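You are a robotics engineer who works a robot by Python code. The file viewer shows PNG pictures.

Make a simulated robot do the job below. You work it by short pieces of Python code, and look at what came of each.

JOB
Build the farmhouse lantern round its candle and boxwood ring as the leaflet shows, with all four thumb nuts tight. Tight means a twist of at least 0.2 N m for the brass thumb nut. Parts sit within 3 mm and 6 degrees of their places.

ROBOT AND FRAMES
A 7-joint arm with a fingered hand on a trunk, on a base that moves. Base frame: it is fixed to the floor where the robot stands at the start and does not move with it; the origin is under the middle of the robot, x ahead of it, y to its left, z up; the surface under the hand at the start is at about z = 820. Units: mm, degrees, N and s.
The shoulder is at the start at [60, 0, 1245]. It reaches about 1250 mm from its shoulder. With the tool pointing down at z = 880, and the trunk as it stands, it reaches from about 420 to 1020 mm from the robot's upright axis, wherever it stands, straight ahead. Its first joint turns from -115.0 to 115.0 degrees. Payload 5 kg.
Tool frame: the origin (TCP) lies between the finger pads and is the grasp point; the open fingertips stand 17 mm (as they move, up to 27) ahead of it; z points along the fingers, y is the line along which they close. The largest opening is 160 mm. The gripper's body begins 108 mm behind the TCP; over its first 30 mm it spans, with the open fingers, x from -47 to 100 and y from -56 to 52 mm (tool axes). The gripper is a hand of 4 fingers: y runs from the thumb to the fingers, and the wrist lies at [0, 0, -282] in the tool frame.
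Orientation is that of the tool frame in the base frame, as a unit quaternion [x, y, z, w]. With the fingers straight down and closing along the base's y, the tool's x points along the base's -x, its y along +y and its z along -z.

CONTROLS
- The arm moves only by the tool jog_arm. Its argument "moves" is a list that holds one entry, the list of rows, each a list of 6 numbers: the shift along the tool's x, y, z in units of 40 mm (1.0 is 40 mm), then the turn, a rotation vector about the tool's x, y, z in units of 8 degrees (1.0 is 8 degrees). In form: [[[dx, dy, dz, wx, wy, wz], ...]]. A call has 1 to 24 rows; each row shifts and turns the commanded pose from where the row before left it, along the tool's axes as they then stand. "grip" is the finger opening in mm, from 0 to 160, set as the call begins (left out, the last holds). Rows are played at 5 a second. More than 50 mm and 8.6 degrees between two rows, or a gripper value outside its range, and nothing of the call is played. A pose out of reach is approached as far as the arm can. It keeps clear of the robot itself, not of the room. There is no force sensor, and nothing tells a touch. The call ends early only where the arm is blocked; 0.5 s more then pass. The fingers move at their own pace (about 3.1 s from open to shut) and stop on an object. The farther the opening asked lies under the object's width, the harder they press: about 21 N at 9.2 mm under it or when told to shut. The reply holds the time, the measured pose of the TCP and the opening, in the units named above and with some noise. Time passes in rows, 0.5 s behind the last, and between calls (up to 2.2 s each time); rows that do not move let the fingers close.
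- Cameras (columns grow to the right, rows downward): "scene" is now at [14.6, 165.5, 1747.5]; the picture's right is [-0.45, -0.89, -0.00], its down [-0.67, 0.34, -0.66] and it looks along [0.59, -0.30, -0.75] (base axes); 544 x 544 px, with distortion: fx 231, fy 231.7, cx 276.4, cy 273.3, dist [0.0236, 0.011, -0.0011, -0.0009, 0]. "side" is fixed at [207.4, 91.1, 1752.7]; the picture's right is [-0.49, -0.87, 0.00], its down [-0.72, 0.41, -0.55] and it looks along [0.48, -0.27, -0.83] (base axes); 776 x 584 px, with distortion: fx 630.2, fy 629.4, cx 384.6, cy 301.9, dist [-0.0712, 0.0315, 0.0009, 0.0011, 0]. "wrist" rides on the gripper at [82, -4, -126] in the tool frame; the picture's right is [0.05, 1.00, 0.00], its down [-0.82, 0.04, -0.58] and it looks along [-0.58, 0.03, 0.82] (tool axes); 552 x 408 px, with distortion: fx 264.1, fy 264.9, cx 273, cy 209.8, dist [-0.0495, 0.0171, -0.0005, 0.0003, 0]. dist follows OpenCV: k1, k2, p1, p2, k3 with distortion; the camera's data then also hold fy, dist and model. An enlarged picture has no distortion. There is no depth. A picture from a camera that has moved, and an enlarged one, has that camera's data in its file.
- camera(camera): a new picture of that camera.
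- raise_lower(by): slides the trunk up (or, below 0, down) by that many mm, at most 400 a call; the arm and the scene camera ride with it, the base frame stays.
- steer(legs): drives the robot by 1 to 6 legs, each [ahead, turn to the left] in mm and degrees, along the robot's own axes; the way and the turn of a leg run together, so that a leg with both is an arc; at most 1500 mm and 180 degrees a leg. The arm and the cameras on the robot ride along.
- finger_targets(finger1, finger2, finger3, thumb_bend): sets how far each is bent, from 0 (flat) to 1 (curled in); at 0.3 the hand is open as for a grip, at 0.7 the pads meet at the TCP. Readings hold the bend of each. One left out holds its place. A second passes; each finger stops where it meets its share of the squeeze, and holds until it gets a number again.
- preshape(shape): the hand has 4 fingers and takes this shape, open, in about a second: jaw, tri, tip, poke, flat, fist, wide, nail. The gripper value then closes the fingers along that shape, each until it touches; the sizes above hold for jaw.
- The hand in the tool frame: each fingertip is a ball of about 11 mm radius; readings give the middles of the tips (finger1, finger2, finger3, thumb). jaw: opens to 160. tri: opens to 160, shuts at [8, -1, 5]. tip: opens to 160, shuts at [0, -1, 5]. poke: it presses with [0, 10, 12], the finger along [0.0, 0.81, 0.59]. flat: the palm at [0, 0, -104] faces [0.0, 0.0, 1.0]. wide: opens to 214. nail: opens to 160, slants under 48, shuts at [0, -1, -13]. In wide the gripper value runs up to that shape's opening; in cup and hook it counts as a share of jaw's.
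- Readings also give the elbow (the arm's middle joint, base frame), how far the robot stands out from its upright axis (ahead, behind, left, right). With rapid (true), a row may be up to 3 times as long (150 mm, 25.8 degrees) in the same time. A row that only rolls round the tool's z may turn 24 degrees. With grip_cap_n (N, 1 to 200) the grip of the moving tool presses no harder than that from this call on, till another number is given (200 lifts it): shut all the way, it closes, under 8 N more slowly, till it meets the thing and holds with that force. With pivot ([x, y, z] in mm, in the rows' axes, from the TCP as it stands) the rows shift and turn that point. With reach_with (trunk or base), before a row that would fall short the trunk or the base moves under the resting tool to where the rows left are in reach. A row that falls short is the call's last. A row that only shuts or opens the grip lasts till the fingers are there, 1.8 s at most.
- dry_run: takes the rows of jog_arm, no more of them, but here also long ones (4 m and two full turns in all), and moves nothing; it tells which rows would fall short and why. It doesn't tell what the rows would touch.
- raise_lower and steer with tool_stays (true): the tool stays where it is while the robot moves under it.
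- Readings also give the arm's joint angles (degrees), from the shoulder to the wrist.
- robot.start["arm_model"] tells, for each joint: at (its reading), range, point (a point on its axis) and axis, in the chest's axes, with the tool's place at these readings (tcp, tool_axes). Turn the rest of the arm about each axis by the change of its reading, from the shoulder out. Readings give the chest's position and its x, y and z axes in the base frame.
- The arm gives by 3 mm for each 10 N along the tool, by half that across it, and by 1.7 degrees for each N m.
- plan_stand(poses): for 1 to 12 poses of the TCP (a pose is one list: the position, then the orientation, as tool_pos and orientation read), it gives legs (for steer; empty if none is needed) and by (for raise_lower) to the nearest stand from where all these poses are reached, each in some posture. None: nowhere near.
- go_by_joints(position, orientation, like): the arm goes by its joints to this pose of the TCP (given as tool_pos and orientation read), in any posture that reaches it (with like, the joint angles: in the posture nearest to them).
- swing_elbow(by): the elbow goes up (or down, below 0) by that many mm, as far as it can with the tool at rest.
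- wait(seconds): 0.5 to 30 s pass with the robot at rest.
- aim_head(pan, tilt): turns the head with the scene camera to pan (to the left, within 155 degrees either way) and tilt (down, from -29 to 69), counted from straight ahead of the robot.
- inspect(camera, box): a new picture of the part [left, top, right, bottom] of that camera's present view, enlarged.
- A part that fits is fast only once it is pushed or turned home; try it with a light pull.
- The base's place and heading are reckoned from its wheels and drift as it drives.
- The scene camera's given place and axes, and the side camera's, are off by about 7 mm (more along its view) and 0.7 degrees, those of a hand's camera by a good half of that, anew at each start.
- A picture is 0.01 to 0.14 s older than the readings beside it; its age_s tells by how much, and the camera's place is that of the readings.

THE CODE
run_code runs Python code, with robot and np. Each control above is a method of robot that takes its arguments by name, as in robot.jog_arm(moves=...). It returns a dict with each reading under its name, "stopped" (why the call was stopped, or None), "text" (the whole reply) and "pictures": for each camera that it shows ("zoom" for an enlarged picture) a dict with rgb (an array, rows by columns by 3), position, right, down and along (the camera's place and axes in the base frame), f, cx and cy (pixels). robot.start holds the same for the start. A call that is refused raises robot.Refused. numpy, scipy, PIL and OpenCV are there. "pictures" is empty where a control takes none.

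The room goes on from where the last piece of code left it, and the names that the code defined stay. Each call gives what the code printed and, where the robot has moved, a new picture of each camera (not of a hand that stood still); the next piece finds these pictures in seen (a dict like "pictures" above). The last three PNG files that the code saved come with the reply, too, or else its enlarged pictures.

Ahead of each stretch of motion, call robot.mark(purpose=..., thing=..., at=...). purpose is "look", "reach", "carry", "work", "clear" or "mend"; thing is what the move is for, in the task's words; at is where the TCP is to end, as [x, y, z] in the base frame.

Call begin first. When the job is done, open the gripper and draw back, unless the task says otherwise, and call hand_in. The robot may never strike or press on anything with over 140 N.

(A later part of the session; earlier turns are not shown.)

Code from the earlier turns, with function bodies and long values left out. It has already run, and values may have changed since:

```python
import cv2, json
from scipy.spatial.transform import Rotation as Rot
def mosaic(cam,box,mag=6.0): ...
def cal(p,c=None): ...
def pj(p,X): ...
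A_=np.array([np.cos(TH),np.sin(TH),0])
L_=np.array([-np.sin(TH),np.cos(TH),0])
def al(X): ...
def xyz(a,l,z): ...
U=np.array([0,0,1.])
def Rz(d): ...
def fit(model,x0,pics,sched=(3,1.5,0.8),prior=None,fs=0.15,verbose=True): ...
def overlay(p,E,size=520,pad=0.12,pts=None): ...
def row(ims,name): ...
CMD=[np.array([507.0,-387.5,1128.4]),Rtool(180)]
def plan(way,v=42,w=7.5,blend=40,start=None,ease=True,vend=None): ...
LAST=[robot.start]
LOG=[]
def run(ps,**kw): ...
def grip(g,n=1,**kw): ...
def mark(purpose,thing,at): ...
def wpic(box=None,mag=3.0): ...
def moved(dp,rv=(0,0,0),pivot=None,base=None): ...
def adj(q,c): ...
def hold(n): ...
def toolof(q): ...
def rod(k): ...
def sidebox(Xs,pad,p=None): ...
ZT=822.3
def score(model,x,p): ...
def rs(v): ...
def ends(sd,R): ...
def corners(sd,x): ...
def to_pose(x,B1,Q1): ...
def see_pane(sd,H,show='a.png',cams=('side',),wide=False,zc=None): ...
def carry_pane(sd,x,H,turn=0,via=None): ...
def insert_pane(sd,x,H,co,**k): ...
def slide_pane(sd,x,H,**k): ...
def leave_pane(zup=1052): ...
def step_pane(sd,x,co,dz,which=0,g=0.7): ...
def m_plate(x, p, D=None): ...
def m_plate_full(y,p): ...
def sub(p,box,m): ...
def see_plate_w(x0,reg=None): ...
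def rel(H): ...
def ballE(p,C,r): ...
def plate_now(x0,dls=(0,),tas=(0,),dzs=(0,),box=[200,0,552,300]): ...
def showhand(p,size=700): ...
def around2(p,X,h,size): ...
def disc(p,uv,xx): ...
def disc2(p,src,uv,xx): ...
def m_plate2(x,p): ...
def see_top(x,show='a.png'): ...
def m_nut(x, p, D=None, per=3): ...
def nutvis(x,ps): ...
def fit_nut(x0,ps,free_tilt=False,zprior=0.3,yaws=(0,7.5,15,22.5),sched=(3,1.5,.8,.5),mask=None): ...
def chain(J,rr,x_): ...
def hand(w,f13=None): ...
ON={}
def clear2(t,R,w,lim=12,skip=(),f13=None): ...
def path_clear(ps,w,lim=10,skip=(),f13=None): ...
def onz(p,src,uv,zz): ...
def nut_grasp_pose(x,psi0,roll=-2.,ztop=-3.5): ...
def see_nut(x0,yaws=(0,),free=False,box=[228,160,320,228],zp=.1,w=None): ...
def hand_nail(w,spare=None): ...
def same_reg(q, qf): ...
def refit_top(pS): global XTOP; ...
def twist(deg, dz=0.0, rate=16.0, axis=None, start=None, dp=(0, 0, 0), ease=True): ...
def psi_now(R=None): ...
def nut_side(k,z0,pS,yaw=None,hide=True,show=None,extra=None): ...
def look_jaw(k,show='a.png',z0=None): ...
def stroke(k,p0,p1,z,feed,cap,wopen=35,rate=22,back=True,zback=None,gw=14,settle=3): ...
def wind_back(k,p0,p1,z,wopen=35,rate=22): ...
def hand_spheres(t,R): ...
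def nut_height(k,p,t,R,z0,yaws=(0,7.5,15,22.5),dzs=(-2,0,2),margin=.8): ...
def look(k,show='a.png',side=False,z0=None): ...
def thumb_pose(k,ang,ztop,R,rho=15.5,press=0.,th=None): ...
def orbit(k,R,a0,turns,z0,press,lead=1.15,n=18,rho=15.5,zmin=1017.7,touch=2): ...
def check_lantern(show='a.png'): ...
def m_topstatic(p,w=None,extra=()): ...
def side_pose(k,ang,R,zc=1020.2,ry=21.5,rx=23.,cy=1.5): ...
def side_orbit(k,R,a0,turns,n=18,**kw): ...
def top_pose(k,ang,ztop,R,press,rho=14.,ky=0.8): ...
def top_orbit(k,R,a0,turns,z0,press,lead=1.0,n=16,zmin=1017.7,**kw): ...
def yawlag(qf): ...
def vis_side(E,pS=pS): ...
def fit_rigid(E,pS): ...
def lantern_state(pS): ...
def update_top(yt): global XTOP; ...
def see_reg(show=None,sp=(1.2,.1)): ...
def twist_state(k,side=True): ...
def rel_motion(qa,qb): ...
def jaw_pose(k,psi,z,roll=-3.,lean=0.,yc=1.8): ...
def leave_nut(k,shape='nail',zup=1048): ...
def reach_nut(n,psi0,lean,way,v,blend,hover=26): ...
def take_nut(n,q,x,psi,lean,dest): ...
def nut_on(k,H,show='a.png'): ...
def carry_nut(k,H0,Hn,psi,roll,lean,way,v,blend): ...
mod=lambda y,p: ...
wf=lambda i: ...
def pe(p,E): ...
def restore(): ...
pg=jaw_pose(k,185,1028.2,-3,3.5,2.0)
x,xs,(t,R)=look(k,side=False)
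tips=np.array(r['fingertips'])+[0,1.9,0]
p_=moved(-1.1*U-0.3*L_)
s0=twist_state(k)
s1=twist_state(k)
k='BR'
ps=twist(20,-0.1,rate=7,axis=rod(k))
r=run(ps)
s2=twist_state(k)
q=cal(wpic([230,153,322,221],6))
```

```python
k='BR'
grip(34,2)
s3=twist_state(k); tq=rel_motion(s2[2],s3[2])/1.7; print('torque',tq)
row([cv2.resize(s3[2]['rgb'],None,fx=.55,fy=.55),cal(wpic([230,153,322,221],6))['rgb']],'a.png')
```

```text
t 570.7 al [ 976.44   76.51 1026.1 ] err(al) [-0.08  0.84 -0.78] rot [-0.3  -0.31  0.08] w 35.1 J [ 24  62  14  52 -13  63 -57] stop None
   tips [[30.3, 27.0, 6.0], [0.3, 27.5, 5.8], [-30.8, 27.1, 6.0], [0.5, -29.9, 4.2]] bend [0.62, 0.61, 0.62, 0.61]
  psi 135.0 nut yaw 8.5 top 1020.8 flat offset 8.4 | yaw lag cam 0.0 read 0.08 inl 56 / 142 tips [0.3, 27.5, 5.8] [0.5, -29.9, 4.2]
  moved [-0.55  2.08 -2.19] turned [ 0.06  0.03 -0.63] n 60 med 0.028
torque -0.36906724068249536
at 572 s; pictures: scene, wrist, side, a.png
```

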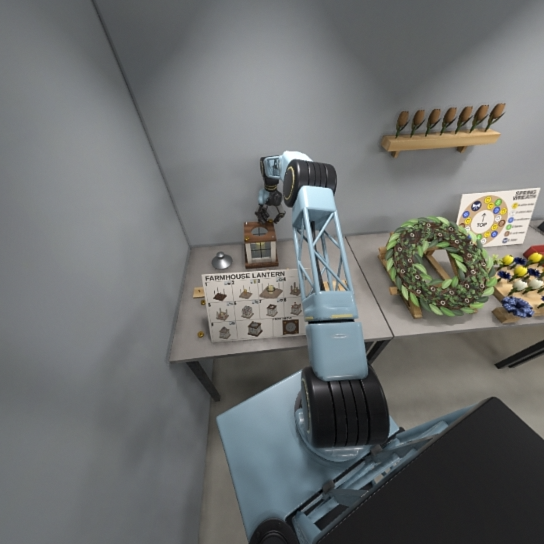

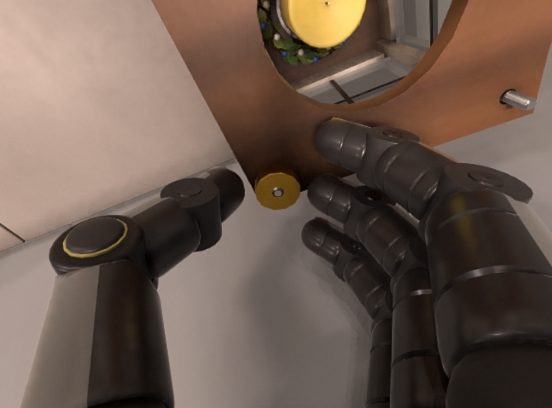

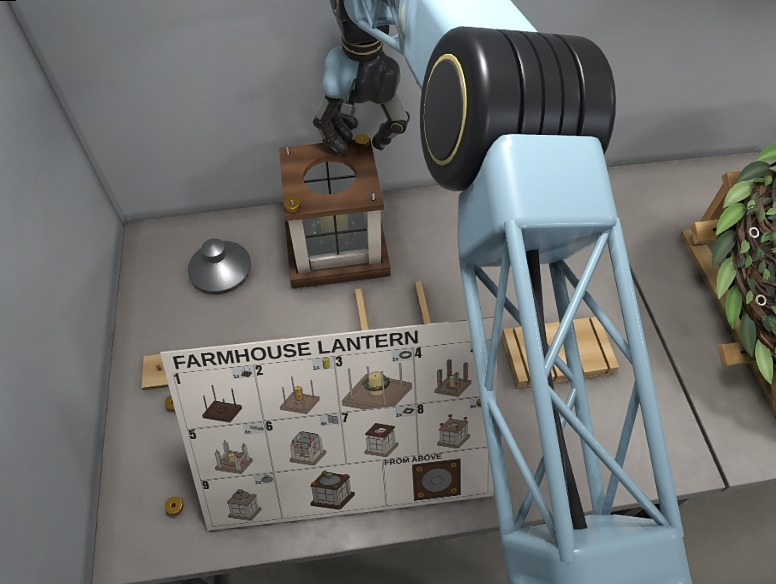

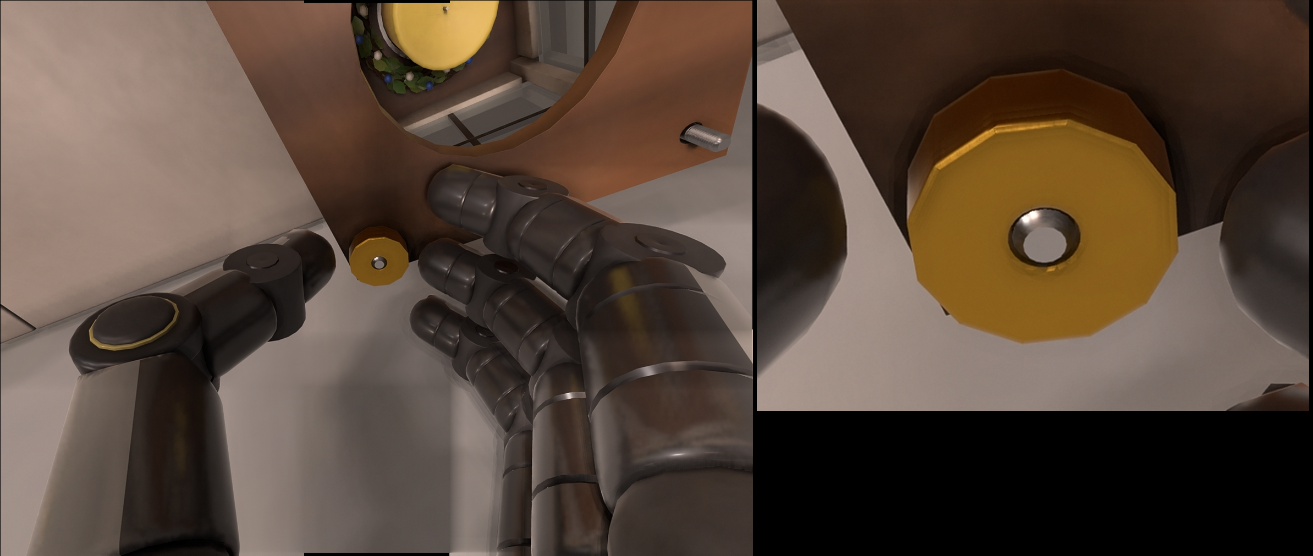

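```python
k='BR'
mark('work','thumb nut',CMD[0])
ps=twist(-39,0.5,rate=16,axis=rod(k)); r=run(ps)
sA=twist_state(k)
r=run(hold(4),grip=10,grip_cap_n=200); print(r['fingertips'])
s0=twist_state(k); print(rel_motion(sA[2],s0[2]))
ps=twist(20,-0.2,rate=7,axis=rod(k),dp=-0.5*L_); r=run(ps)
s1=twist_state(k)
row([cv2.resize(s1[2]['rgb'],None,fx=.55,fy=.55),cal(wpic([230,153,322,221],6))['rgb']],'a.png')
```

```text
t 573.2 al [ 978.46   75.14 1025.7 ] err(al) [ 0.28 -0.11 -1.68] rot [-0.48 -0.17 -0.3 ] w 35.1 J [ 27  64  22  48 -18  67 -95] stop None
  psi 174.0 nut yaw 6.1 top 1020.86 flat offset -2.6 | yaw lag cam -0.25 read -0.3 inl 48 / 118 tips [0.3, 27.5, 5.8] [0.5, -29.9, 4.2]
 t 574.9 al [ 978.11   73.83 1026.3 ] err(al) [-0.07 -1.42 -1.08] rot [-0.4  -0.01 -0.64] w 16.0 J [ 27  64  22  48 -18  67 -95] stop None
[[30.3, 9.6, 3.8], [0.1, 23.2, 6.7], [-29.7, 9.6, 2.5], [-0.1, -19.1, 3.3]]
  psi 174.0 nut yaw 6.3 top 1020.81 flat offset -2.2 | yaw lag cam -0.51 read -0.64 inl 48 / 120 tips [0.1, 23.2, 6.7] [-0.1, -19.1, 3.3]
  moved [-1.65 -2.21 -0.3 ] turned [ 0.12 -0.89 -1.61] n 44 med 0.193
-1.6122713858889064
 t 576.3 al [ 978.02   72.94 1028.3 ] err(al) [ 0.73 -1.89  1.12] rot [-0.25 -0.31 -0.26] w 14.9 J [ 26  63  18  51 -15  64 -76] stop None
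  psi 154.0 nut yaw 10.8 top 1020.81 flat offset -8.0 | yaw lag cam -0.16 read -0.26 inl 55 / 133 tips [0.2, 22.6, 6.8] [-0.1, -19.1, 3.3]
at 576 s; pictures: scene, wrist, side, a.png
```

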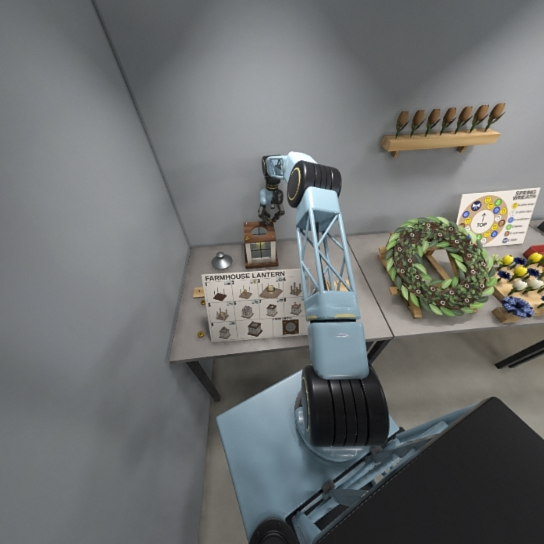

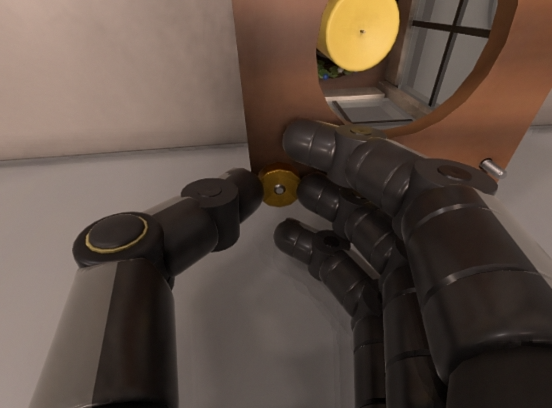

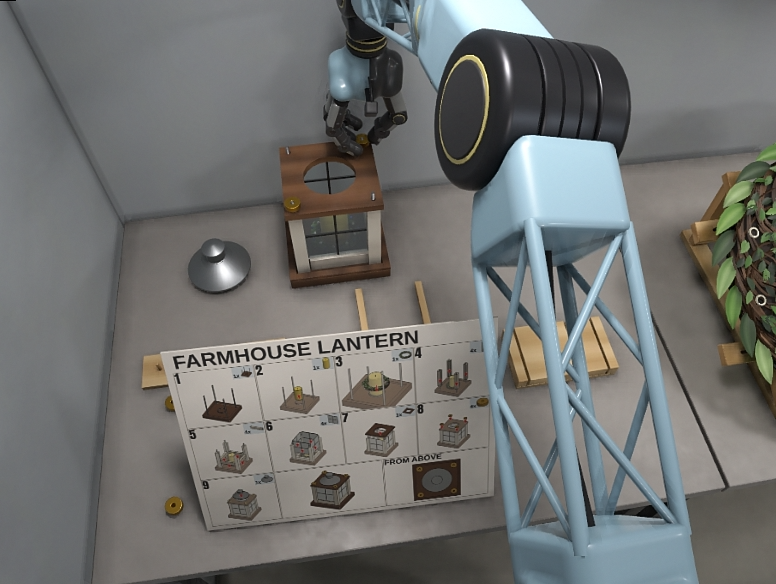

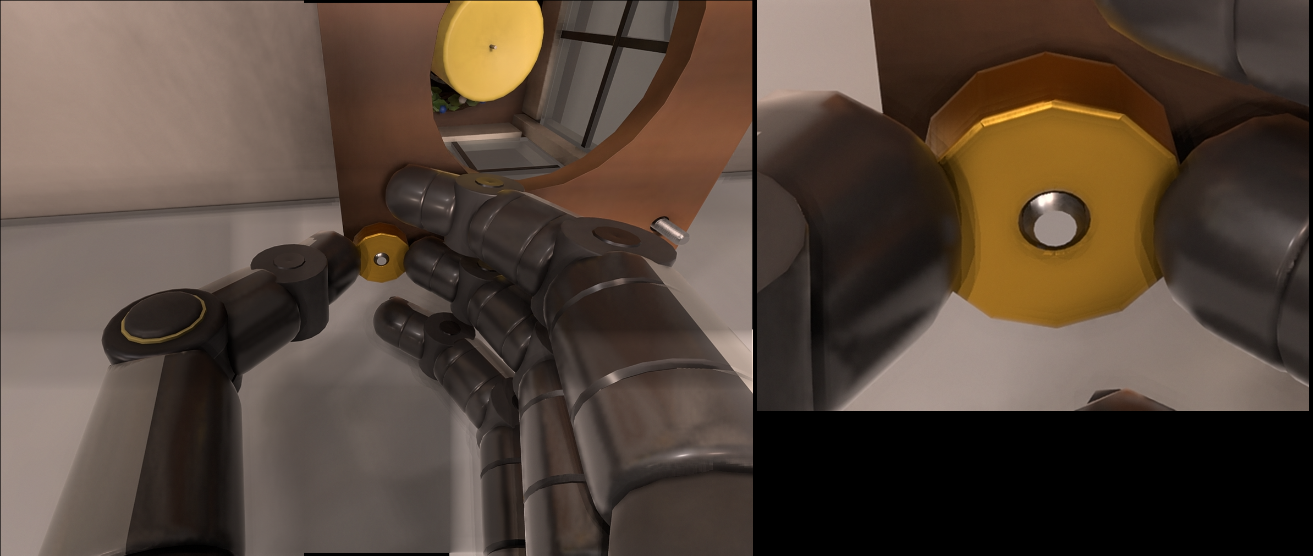

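```python
for i,(c,cr,p,pr,j) in list(enumerate(LOG))[-48:]:
    print(i,al(c).round(1),'psi',psi_now(cr).round(0),'err',al(p-c),'rot',al(np.degrees(Rot.from_matrix(pr@cr.T).as_rotvec())),j[-1])
print(LAST[0]['text'])
```

```text
0 [ 848.2  204.1 1043.7] psi 112.0 err [-0.04  0.06 -0.31] rot [-0.25 -0.07 -0.08] -26.1
1 [ 848.2  204.1 1043.7] psi 112.0 err [-0.13  0.02 -0.61] rot [-0.22  0.04 -0.07] -26.1
2 [ 849.4  204.4 1028.8] psi -108.0 err [-0.98 -1.34 -1.76] rot [-0.3  -0.11 -0.38] -149.1
3 [ 849.2  204.9 1027.2] psi -73.0 err [ 0.07  0.09 -0.76] rot [ 0.09 -0.1  -0.24] 137.2
4 [ 849.4  204.4 1028. ] psi -108.0 err [-0.21  1.1  -0.36] rot [-0.01 -0.3  -0.23] -150.0
5 [ 773.4  203.  1047.7] psi -110.0 err [ 1.42 -0.9   0.06] rot [ 0.05 -0.12 -0.36] -144.1
6 [ 773.4  203.  1038.9] psi -110.0 err [-0.61 -0.08 -0.54] rot [ 0.17 -0.34 -0.3 ] -144.1
7 [ 771.9  203.  1036.2] psi -110.0 err [ 0.6   1.55 -0.73] rot [-0.01 -0.63  0.05] -143.6
8 [ 777.9  203.1 1031. ] psi -110.0 err [-1.04  0.98 -1.14] rot [-0.09 -0.15  0.21] -144.2
9 [ 765.5  202.9 1032. ] psi -110.0 err [-2.1   0.53  2.57] rot [-0.07 -1.55  0.31] -142.7
10 [ 771.9  203.  1047. ] psi -110.0 err [-1.41  1.21 -0.63] rot [-0.2  -0.09 -0.2 ] -143.6
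11 [ 848.9  203.5 1027.6] psi -170.0 err [-1.4  -0.52  0.64] rot [ 0.   -0.02 -0.41] -95.3
12 [ 848.9  203.5 1027.2] psi -170.0 err [ 1.21 -0.91 -1.26] rot [ 0.   -0.02 -0.52] -95.4
13 [ 848.6  203.4 1027.1] psi 165.0 err [ 0.86 -0.85 -0.46] rot [-0.23 -0.   -0.22] -73.6
14 [ 848.4  203.4 1027.1] psi 155.0 err [ 0.66 -1.3  -0.76] rot [ 0.07 -0.14 -0.12] -65.0
15 [ 848.2  203.4 1027.1] psi 145.0 err [ 0.35 -2.04  0.14] rot [-0.22 -0.15  0.25] -56.4
16 [ 848.1  203.5 1027.1] psi 135.0 err [-0.11 -2.76 -0.26] rot [-0.49 -0.22  0.12] -47.3
17 [ 848.1  203.5 1027.1] psi 135.0 err [-0.03  1.24 -0.16] rot [-0.48 -0.1  -0.24] -46.9
18 [ 847.7  204.1 1045.4] psi 135.0 err [-0.78 -1.41 -2.08] rot [-0.37 -0.1  -0.24] -47.1
19 [ 847.7  204.1 1045.4] psi 135.0 err [-0.65 -1.47 -1.88] rot [-0.37 -0.1  -0.24] -47.1
20 [764.3 345.4 855.9] psi 152.0 err [ 1.24 -0.14 -0.1 ] rot [-0.26 -0.18 -0.22] -44.9
21 [762.2 345.6 829.7] psi 153.0 err [ 1.92 -0.36 -1.4 ] rot [-0.36 -0.28 -0.14] -45.7
22 [762.2 345.6 829.7] psi 153.0 err [ 1.88 -0.27 -1.3 ] rot [-0.36 -0.28 -0.14] -45.6
23 [762.2 345.6 829.7] psi 153.0 err [ 1.9  -0.04 -1.2 ] rot [-0.   -0.35 -0.27] -45.8
24 [762.2 345.6 839.7] psi 153.0 err [ 0.96  0.45 -1.1 ] rot [-0.   -0.35 -0.27] -45.9
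25 [ 977.5   77.7 1033.7] psi 166.0 err [ 1.02 -1.1  -1.43] rot [-0.2  -0.15 -0.54] -86.5
26 [ 976.6   78.5 1028.2] psi 166.0 err [-0.32 -0.47  0.27] rot [-0.1  -0.13 -0.08] -86.8
27 [ 977.1   78.5 1020.9] psi 166.0 err [-1.44 -1.35 -0.93] rot [-0.1  -0.13 -0.08] -86.8
28 [ 977.3   78.7 1020.3] psi 151.0 err [-1.5  -1.38 -0.53] rot [-0.14 -0.16 -0.02] -72.4
29 [ 977.3   78.7 1020.3] psi 151.0 err [-2.42 -1.52 -2.83] rot [-0.15 -0.05 -0.13] -72.4
30 [ 977.3   78.7 1044.8] psi 158.0 err [ 0.13 -2.58 -1.56] rot [-0.08 -0.32 -0.12] -79.9
31 [ 977.3   78.7 1044.8] psi 158.0 err [ 0.46 -2.88 -0.06] rot [-0.19 -0.34 -0.13] -79.9
32 [ 950.5  149.3 1047.4] psi 180.0 err [ 1.03 -2.32 -2.84] rot [-0.23 -0.32 -0.35] -95.4
33 [ 948.5  154.5 1036.4] psi 180.0 err [0.61 3.51 2.91] rot [-1.15 -0.81  0.1 ] -94.9
34 [ 949.9  150.7 1035. ] psi 180.0 err [-0.42  2.85  3.91] rot [-0.94 -0.73  0.1 ] -95.4
35 [ 949.9  150.7 1035. ] psi 180.0 err [ 0.04 -1.15  0.11] rot [-0.77 -0.53 -0.24] -95.0
36 [ 978.8   75.7 1041.1] psi -172.0 err [-0.03 -0.22  1.32] rot [-0.47 -0.14 -0.46] -108.6
37 [ 978.7   75.6 1028.1] psi -175.0 err [-0.17  0.8  -0.08] rot [-0.38 -0.13  0.18] -105.6
38 [ 978.7   75.3 1027. ] psi -175.0 err [ 0.34 -2.46  0.32] rot [-0.38 -0.13  0.18] -105.8
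39 [ 977.3   75.3 1027. ] psi 155.0 err [-0.43 -1.41  1.22] rot [-0.04 -0.41 -0.2 ] -76.5
40 [ 976.5   75.7 1026.9] psi 135.0 err [ 0.04 -1.15  1.82] rot [-0.3  -0.31  0.18] -57.3
41 [ 976.5   75.7 1026.9] psi 135.0 err [-0.08  0.84 -0.78] rot [-0.3  -0.31  0.08] -57.0
42 [ 978.2   75.3 1027.4] psi 174.0 err [ 0.28 -0.11 -1.68] rot [-0.48 -0.17 -0.3 ] -94.7
43 [ 978.2   75.3 1027.4] psi 174.0 err [-0.07 -1.42 -1.08] rot [-0.4  -0.01 -0.64] -94.6
44 [ 977.3   74.8 1027.2] psi 154.0 err [ 0.73 -1.89  1.12] rot [-0.25 -0.31 -0.26] -75.5
clock: 576.3
tool_pos: [939.2, -282.4, 1028.3]
orientation: [0.226, 0.973, 0.016, 0.038]
gripper_width: 14.9
shape: jaw
bend: [0.7, 0.64, 0.71, 0.66]
fingertips: [[30.0, 12.1, 3.7], [0.2, 22.6, 6.8], [-29.6, 9.9, 4.2], [-0.1, -19.1, 3.3]]
joint angles: [25.7, 62.7, 17.8, 50.8, -15.1, 64.2, -75.5]
elbow: [481.2, -187.8, 1437.1]
joints allow a turn about the tool's z of: [270.0, -110.0]
trunk travel left (down, up): [-600.0, 390.0]
robot x, y, heading: [-0.5, 1.1, -0.1]
stands out: [1003.0, 310.0, 350.0, 356.0]
chest position: [0.2, 0.6, 1245.1]
chest axes: [[1.0, -0.0001, 0.0], [0.0001, 1.0, 0.0002], [0.0, -0.0002, 1.0]]
head pan, tilt: [-26.7, 48.8]
at 576 s; pictures: none, as the robot has not moved
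```

```python
def wall_yaw(q,show=None):
    # yaw of the table's back edge as seen from the *reading-based* camera pose
    q=dict(q); c=q['reg']; q0=adj(q,-c)
    RT=Rz(-20.5); P0=xyz(1042,559,ZT)
    def mod(y,p,s=np.linspace(60,900,120)):
        D=Rz(-20.5+y[1]); c0=P0-RT[:,1]*600+RT[:,0]*y[0]
        return np.c_[c0+np.outer(600-s,D[:,1]),np.tile(D[:,1],(len(s),1))]
    return q0,mod
q0,mod=wall_yaw(s2[2]); q1,_=wall_yaw(s3[2])
ims=[]
for q in (q0,q1):
    im=q['rgb'].copy()
    for v in pj(q,mod([0,0],q)[:,:3]): cv2.circle(im,(int(v[0]),int(v[1])),2,(255,0,0),-1)
    ims.append(im[200:900,:700])
row(ims,'a.png'); print(s2[2]['reg'],s3[2]['reg'])
```

```text
[-0.35  0.33 -0.42 -0.07 -0.    0.6 ] [ 0.12  1.3   0.78 -0.21 -0.03  0.05]
at 576 s; pictures: a.png
```

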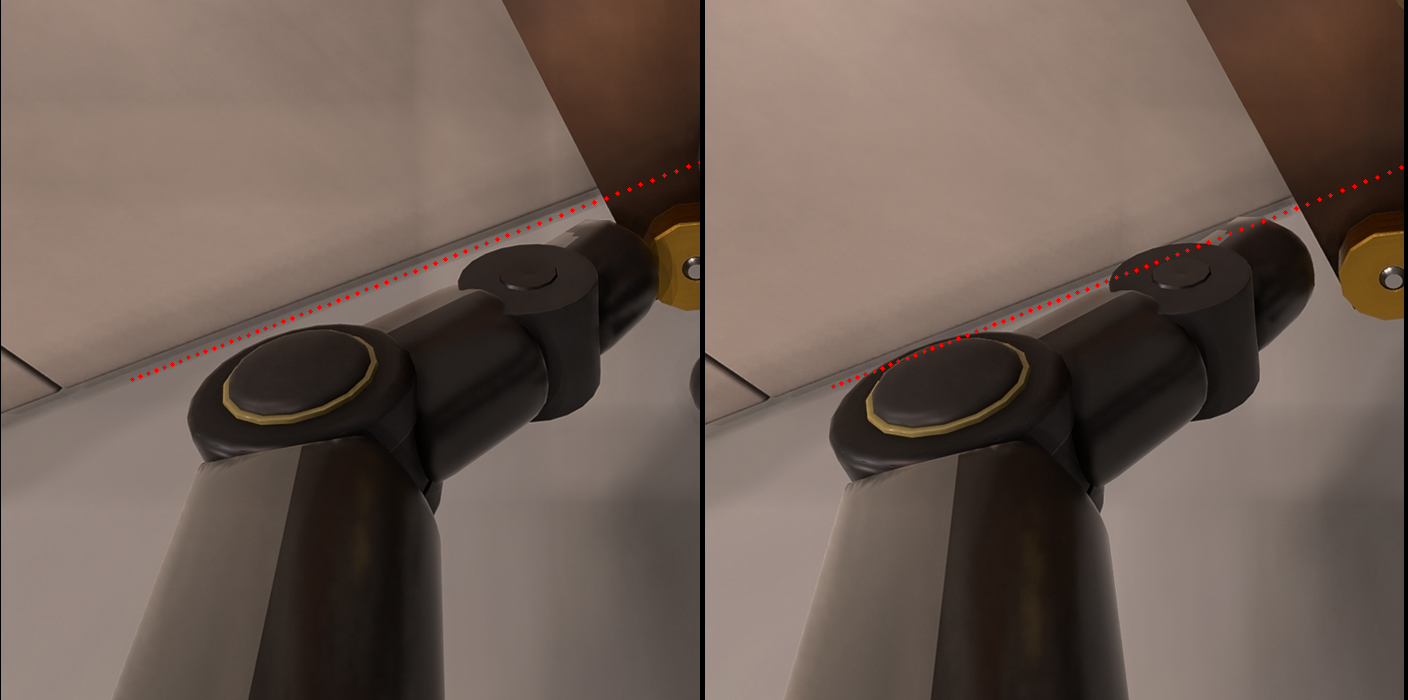

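```python
def edge_yaw(qf,ims=None,s=np.linspace(560,960,100),off=-6.):
    q=adj(dict(qf),-qf['reg']); RT=Rz(-20.5); P0=xyz(1042,559,ZT)
    def full(y,p):
        D=Rz(-20.5+y[1]); c0=P0-RT[:,1]*750+RT[:,0]*y[0]
        return np.c_[c0+np.outer(750-s,D[:,1]),np.tile(D[:,1],(len(s),1))]
    u=pj(q,full([off,0],q)[:,:3]); H,W=q['rgb'].shape[:2]; m=(u[:,0]>10)&(u[:,0]<W-10)&(u[:,1]>10)&(u[:,1]<H-10)
    best=None
    for o in (off,off-3,off+3):
        mod=lambda y,p:full(y,p)[m]
        y=fit(mod,[o,0],[q],sched=(4,2,1),verbose=False,fs=.3); n=score(mod,y,q)
        if best is None or n>best[0]: best=(n,y)
    n,y=best
    if ims is not None: ims.append(overlay(q,mod(y,q),380,.05))
    return y,n,m.sum()
ims=[]
for nm,s_ in (('135 held',s2),('135 open',s3),('174 open',sA),('174 held',s0),('154 held',s1)):
    y,n,m=edge_yaw(s_[2],ims); t_,R_=s_[2]['tool']; c_=s_[2]['cmd'][1]; er=np.degrees(Rot.from_matrix(R_@c_.T).as_rotvec())[2]
    print(nm,'edge',y.round(2),n,m,'read',er.round(2),'true lag (+const)',(er-y[1]).round(2),'plate-based',s_[1].round(2))
row(ims,'a.png')
```

```text
135 held edge [-4.79 -0.45] 98 100 read 0.18 true lag (+const) 0.63 plate-based 0.74
135 open edge [-9.53 -0.11] 93 100 read 0.08 true lag (+const) 0.18 plate-based 0.0
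174 open edge [-8.24 -0.04] 51 51 read -0.3 true lag (+const) -0.26 plate-based -0.25
174 held edge [-8.29 -0.09] 52 52 read -0.64 true lag (+const) -0.55 plate-based -0.51
154 held edge [-7.65 -0.02] 70 70 read -0.26 true lag (+const) -0.24 plate-based -0.16
at 576 s; pictures: a.png
```

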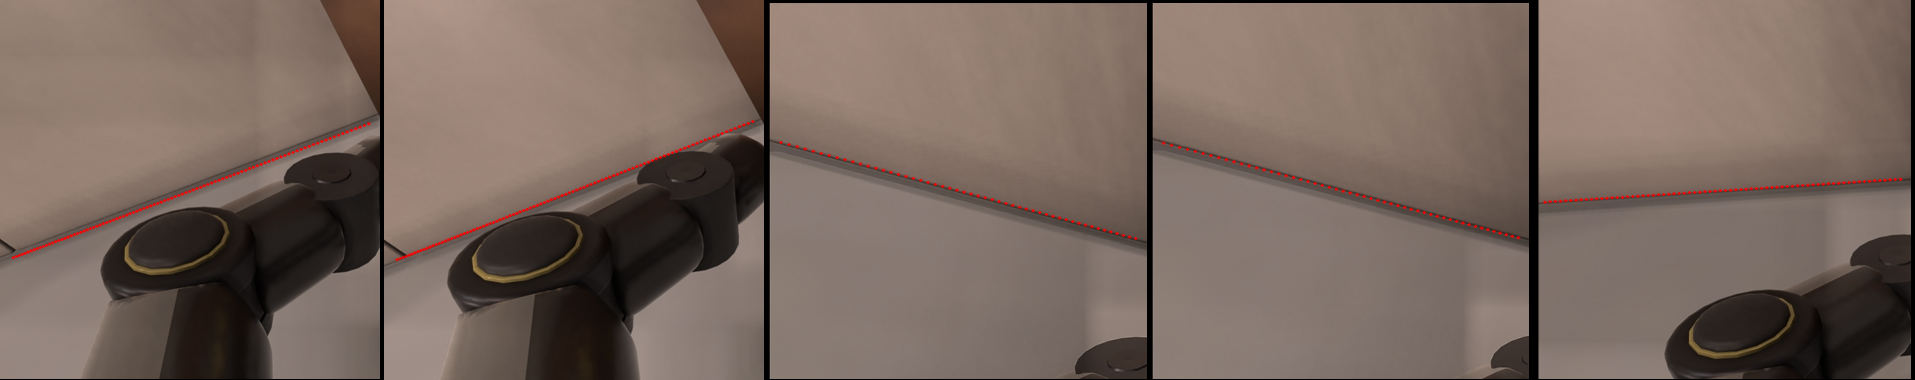

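```python
def rect(q,k,z,h=17,s=12):
    g=(np.arange(2*h*s)-h*s+.5)/s; X,Y=np.meshgrid(g,-g); c=rod(k)
    P=np.c_[c[0]+X.ravel(),c[1]+Y.ravel(),np.full(X.size,z)]; u=pj(q,P).astype(np.float32)
    return cv2.remap(q['rgb'],u[:,0].reshape(X.shape),u[:,1].reshape(X.shape),cv2.INTER_CUBIC)
def spokes(im,yaw,h=17,s=12):
    im=im.copy()
    for a in np.radians(yaw+30*np.arange(12)):
        f=lambda r:(int((h+r*np.cos(a))*s),int((h-r*np.sin(a))*s)); cv2.line(im,f(13.6),f(16),(255,0,0),1,cv2.LINE_AA)
    return im
qn=same_reg(cal(wpic([230,153,322,221],6)),s1[2])
ims=[spokes(rect(q,'BR',1020.7),6.2) for q in (s3[2],sA[2],s0[2],qn)]
row([np.clip(i*1.6,0,255).astype(np.uint8) for i in ims],'a.png')
```

```text
at 576 s; pictures: a.png
```

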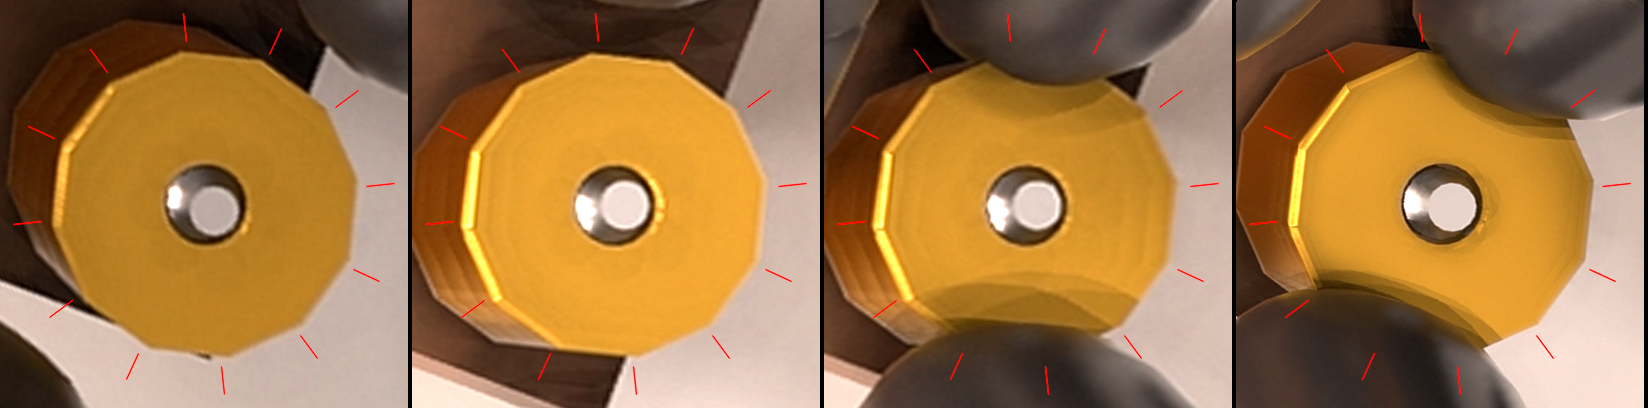

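```python
k='BR'
def tstate(k,tag=''):
    s=twist_state(k); y,n,m=edge_yaw(s[2],off=-8.5); t_,R_=s[2]['tool']; er=np.degrees(Rot.from_matrix(R_@CMD[1].T).as_rotvec())[2]
    qn=same_reg(cal(wpic([230,153,322,221],6)),s[2]); print('  ',tag,'edge',y.round(2),n,m,'lag by edge',(er-y[1]).round(2)); return s+(qn,er-y[1])
b0=tstate(k,'rest at 154')
ps=twist(19,0,rate=6,axis=rod(k)); r=run(ps+[ps[-1]]*2)
b1=tstate(k,'held at 135')
row([np.clip(spokes(rect(q[3],'BR',1020.7),6.2)*1.6,0,255).astype(np.uint8) for q in (b0,b1)]+[b0[3]['rgb'],b1[3]['rgb']],'a.png')
```

```text
psi 154.0 nut yaw 10.8 top 1020.81 flat offset -8.1 | yaw lag cam -0.14 read -0.26 inl 53 / 133 tips [0.2, 22.6, 6.8] [-0.1, -19.1, 3.3]
   rest at 154 edge [-7.65 -0.02] 69 69 lag by edge -0.24
 t 578.0 al [ 975.78   73.47 1028.5 ] err(al) [-0.58 -1.73  1.32] rot [-0.06 -0.32 -0.06] w 15.0 J [ 24  61  14  52 -12  63 -57] stop None
  psi 135.0 nut yaw 4.0 top 1020.82 flat offset 3.8 | yaw lag cam 0.13 read -0.06 inl 59 / 141 tips [0.2, 22.6, 6.8] [-0.1, -19.1, 3.3]
   held at 135 edge [-8.08 -0.16] 97 100 lag by edge 0.1
at 578 s; pictures: scene, wrist, side, a.png
```

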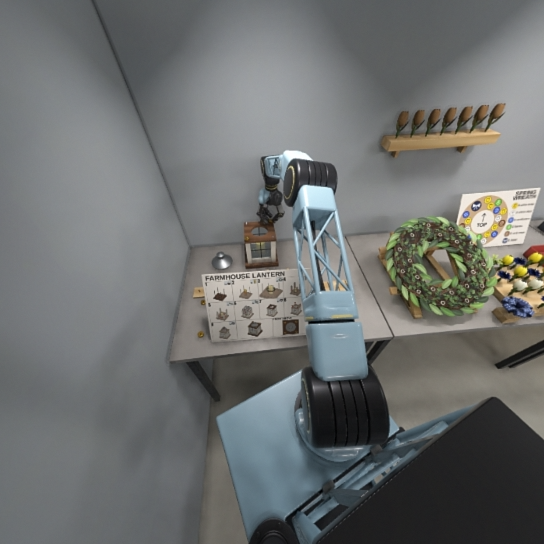

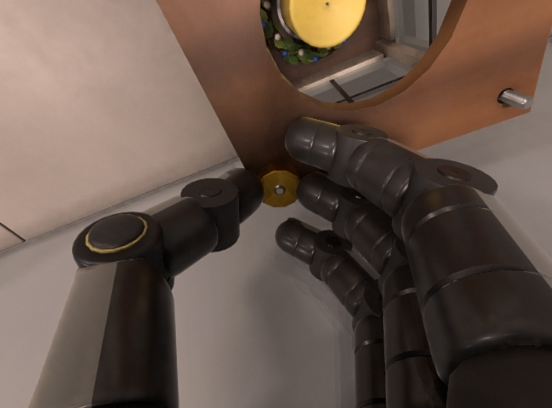

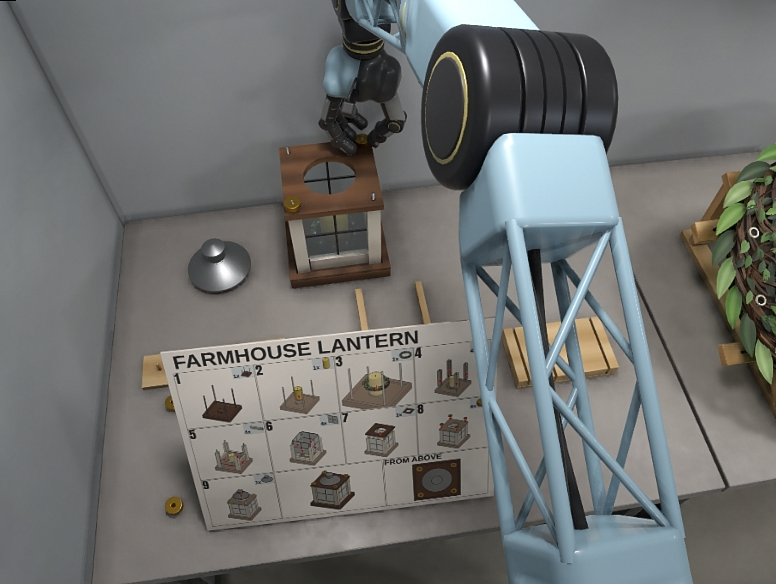

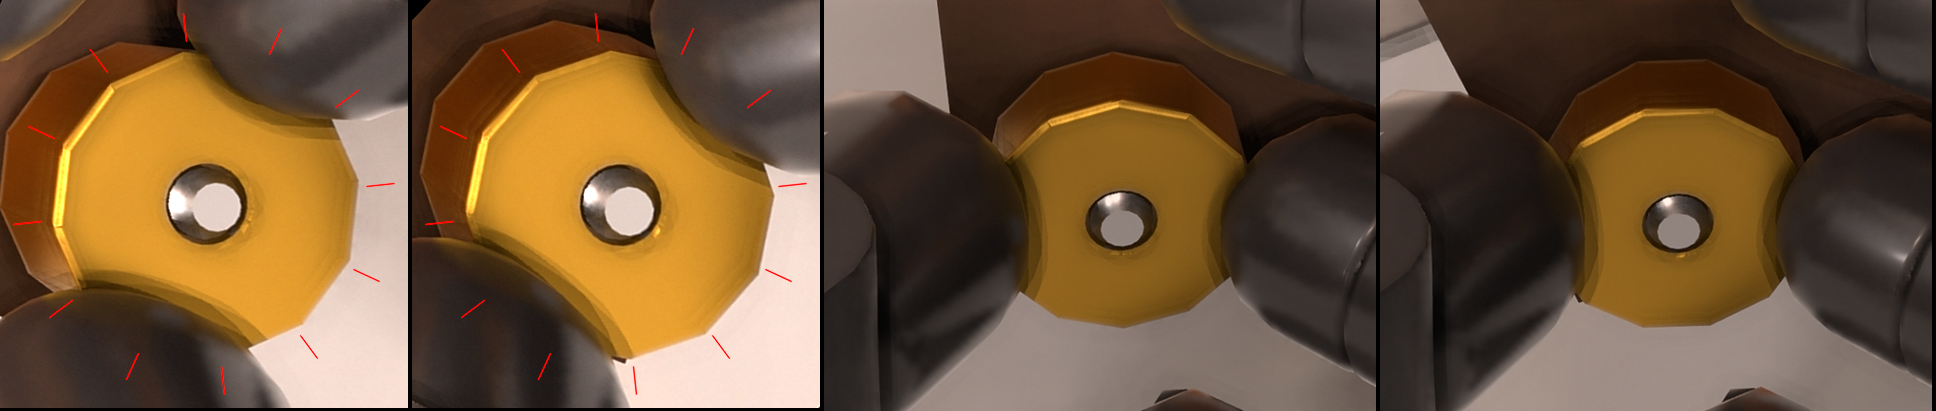

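```python
k='BR'
ey=CMD[1][:,1]*[1,1,0]; ey/=np.linalg.norm(ey)
p_=moved(-2.2*ey)
ps=[p_,p_]+twist(7,0,rate=4,axis=rod(k),start=p_); print(path_clear(ps,20,12,skip=('rodBR','nutBR'),f13=10),clear2(*ps[-1],30,12))
r=run(ps+[ps[-1]]); print(r['fingertips'],r['bend'])
b2=tstate(k,'held at 128')
for b in (b1,b2):
    t,R=toolof(b[2]); print('nut in tool',R.T@(np.r_[b[0][:2],1020.8]-t),'true-cmd in tool',R.T@(t-b[2]['cmd'][0]))
row([np.clip(spokes(rect(q[3],'BR',1020.7),3.5)*1.6,0,255).astype(np.uint8) for q in (b1,b2)]+[b1[3]['rgb'],b2[3]['rgb']],'a.png')
```

```text
{'lantern': 2.4, 'backwall': 10.0} {'backwall': 5.0, 'lantern': 1.8, 'rodBR': 7.1, 'nutBR': -2.8}
 t 579.9 al [ 974.41   75.09 1028.1 ] err(al) [-0.51  1.57  0.92] rot [-0.26 -0.22 -0.11] w 13.7 J [ 23  61  12  53 -11  62 -50] stop None
[[29.0, 14.4, 5.1], [0.2, 22.6, 6.8], [-29.9, 13.3, 5.1], [-0.1, -18.7, 3.3]] [0.68, 0.64, 0.69, 0.66]
  psi 128.0 nut yaw 3.4 top 1020.87 flat offset 10.2 | yaw lag cam 0.14 read -0.11 inl 59 / 141 tips [0.2, 22.6, 6.8] [-0.1, -18.7, 3.3]
   held at 128 edge [-8.76 -0.15] 21 100 lag by edge 0.04
nut in tool [-1.56  2.99  8.73] true-cmd in tool [ 1.2  -0.09 -2.17]
nut in tool [-2.99  3.33  9.03] true-cmd in tool [ 2.69  1.85 -2.36]
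at 580 s; pictures: scene, wrist, side, a.png
```

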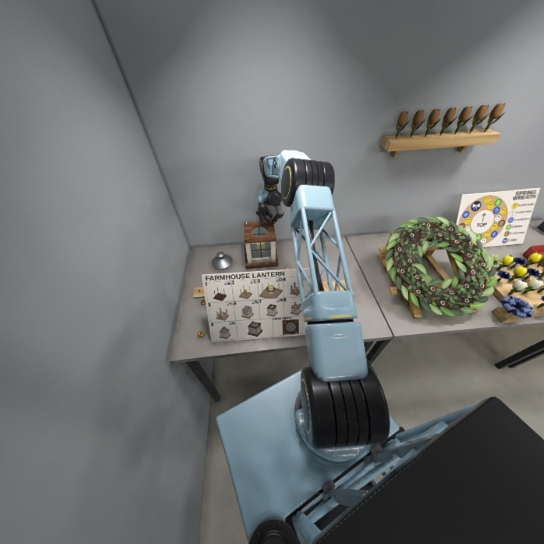

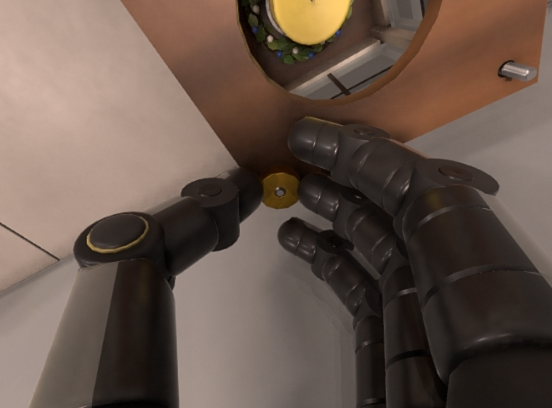

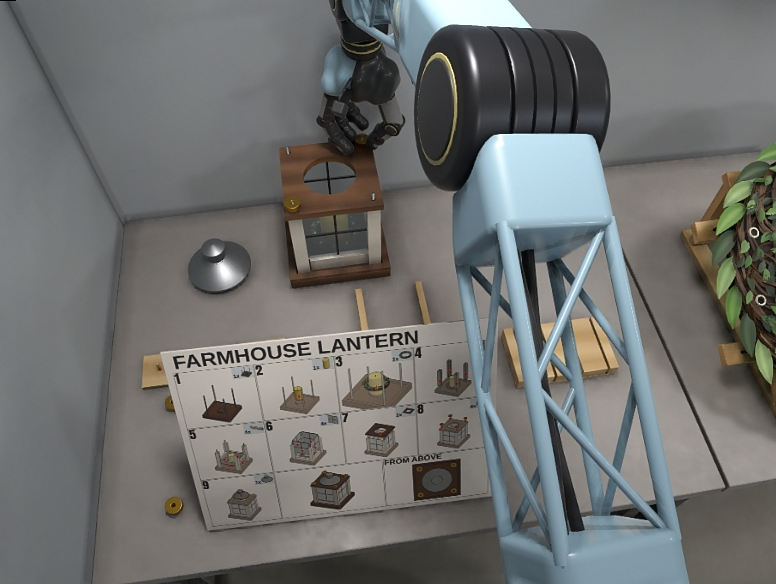

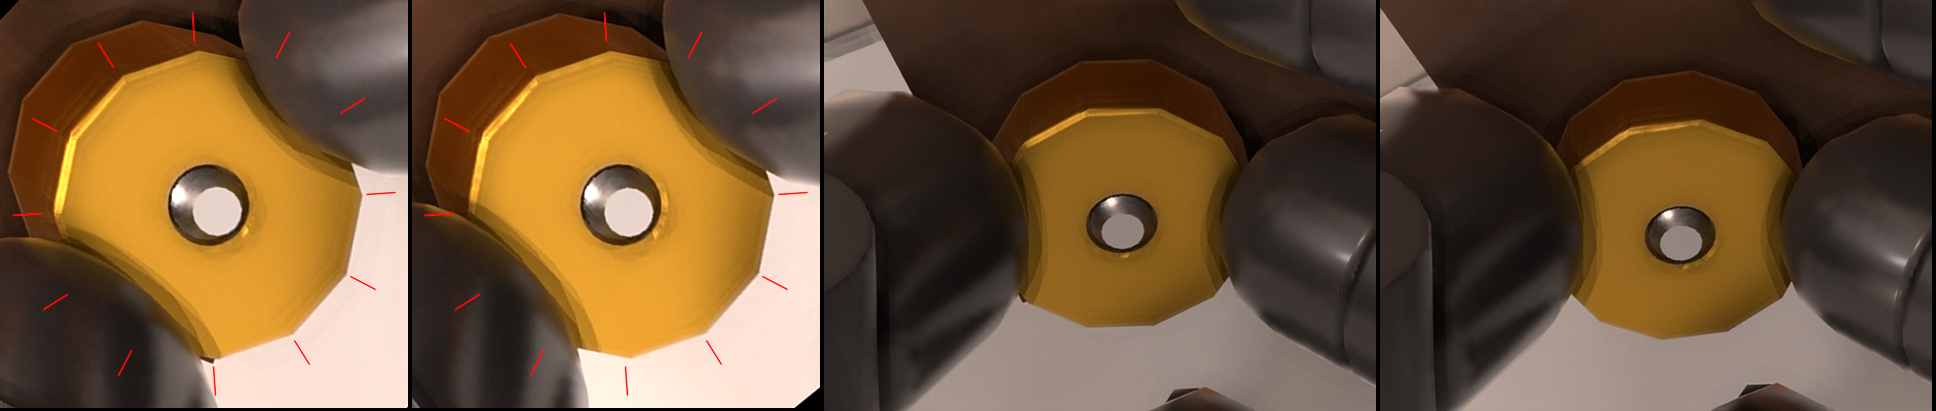

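```python
k='BR'
r=grip(0,2)
b3=tstate(k,'shut at 128')
for b in (b2,b3):
    t,R=toolof(b[2]); print('nut in tool',R.T@(np.r_[b[0][:2],1020.8]-t),'true-cmd in tool',R.T@(t-b[2]['cmd'][0]))
row([b2[3]['rgb'],b3[3]['rgb']],'a.png')
```

```text
t 580.4 al [ 974.1    75.07 1028.1 ] err(al) [-0.83  1.55  0.92] rot [-0.26 -0.22 -0.11] w 13.7 J [ 23  61  12  53 -11  62 -50] stop None
   tips [[29.0, 14.4, 5.1], [0.2, 22.6, 6.8], [-29.9, 13.3, 5.1], [-0.1, -18.7, 3.3]] bend [0.68, 0.64, 0.69, 0.66]
  psi 128.0 nut yaw 5.1 top 1020.83 flat offset 12.0 | yaw lag cam 0.09 read -0.11 inl 57 / 142 tips [0.2, 22.6, 6.8] [-0.1, -18.7, 3.3]
   shut at 128 edge [-8.66 -0.14] 22 100 lag by edge 0.04
nut in tool [-2.99  3.33  9.03] true-cmd in tool [ 2.69  1.85 -2.36]
nut in tool [-3.3   3.45  9.02] true-cmd in tool [ 2.98  1.72 -2.35]
at 580 s; pictures: scene, wrist, side, a.png
```

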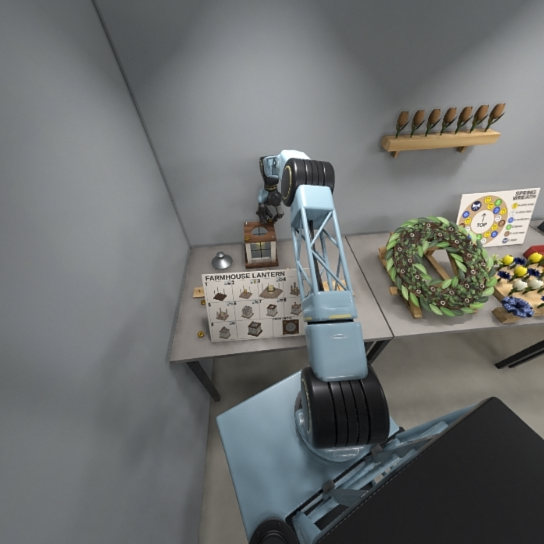

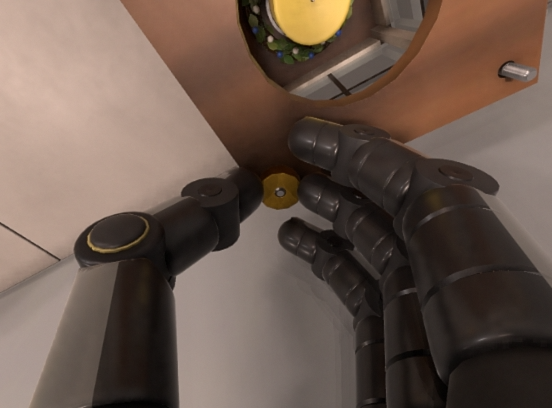

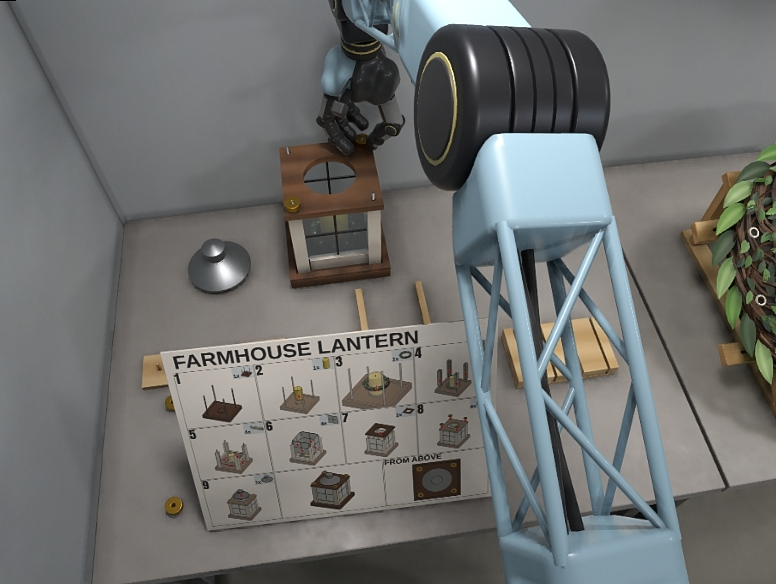

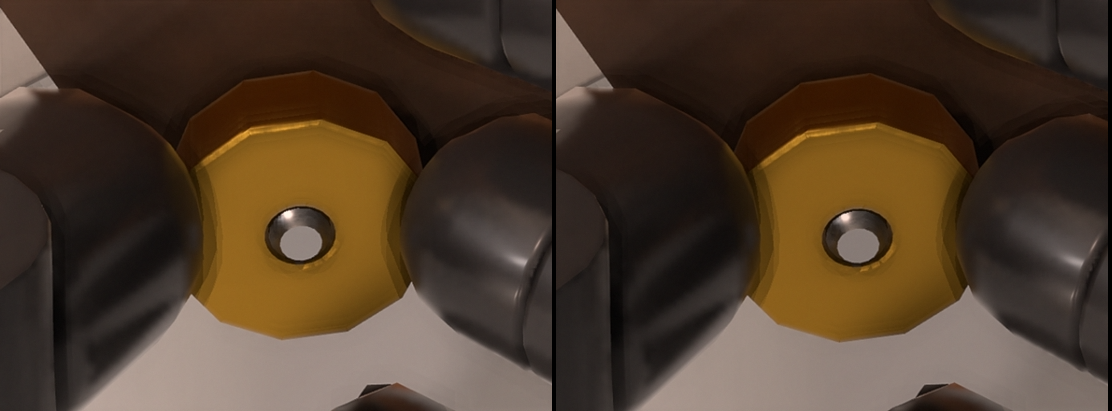

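```python
k='BR'
pg=jaw_pose(k,176,1025.3,-5,3.0,3.3)
grip(31,1)
mid=jaw_pose(k,150,1026.8,-4,3.3,3.0)
ps=plan([mid,pg],v=3,w=8,blend=2); print(len(ps),path_clear(ps,31,12))
mark('work','thumb nut',pg[0])
r=run(ps+[ps[-1]]); print(r['fingertips'])
c0=tstate(k,'open at 176')
t,R=toolof(c0[2]); print('nut in tool',R.T@(np.r_[c0[0][:2],1020.8]-t),'true-cmd',al(t-CMD[0]))
tips=np.array(r['fingertips'])+[0,1.9,0]; print('tips rel nut top',[al(t+R@tp-np.r_[rod(k)[:2],1020.8]) for tp in tips])
pS=cal(mosaic('side',sidebox([rod(k)],25),6))
row([c0[3]['rgb'],pS['rgb']],'a.png')
```

```text
t 582.1 al [ 973.09   73.51 1027.  ] err(al) [-1.84 -0.01 -0.18] rot [-0.26 -0.22 -0.11] w 31.5 J [ 23  61  12  53 -11  62 -50] stop None
   tips [[29.8, 25.5, 6.2], [-0.5, 26.7, 6.0], [-30.7, 24.2, 5.7], [0.6, -27.4, 4.6]] bend [0.62, 0.62, 0.63, 0.62]
9 {'backwall': 5.8, 'lantern': 0.8, 'rodBR': 7.7, 'nutBR': -2.1}
 t 584.4 al [ 977.27   76.29 1025.4 ] err(al) [-1.53  2.12  0.41] rot [ 0.02 -0.27 -0.28] w 32.2 J [ 28  66  25  47 -18  69 -98] stop None
[[30.0, 30.1, 6.8], [0.2, 25.9, 5.7], [-30.7, 24.2, 5.7], [0.6, -27.4, 4.6]]
  psi 176.0 nut yaw 6.5 top 1020.79 flat offset -4.4 | yaw lag cam -0.13 read -0.28 inl 50 / 119 tips [0.2, 25.9, 5.7] [0.6, -27.4, 4.6]
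   open at 176 edge [-7.44  0.  ] 45 45 lag by edge -0.28
nut in tool [0.14 1.23 4.13] true-cmd [-0.44  2.11 -0.18]
tips rel nut top [array([-37.44,  20.93,  -1.74]), array([-7.78, 25.45,  0.74]), array([22.24, 32.79,  2.41]), array([  7.48, -25.51,  -2.81])]
at 584 s; pictures: scene, wrist, side, a.png
```

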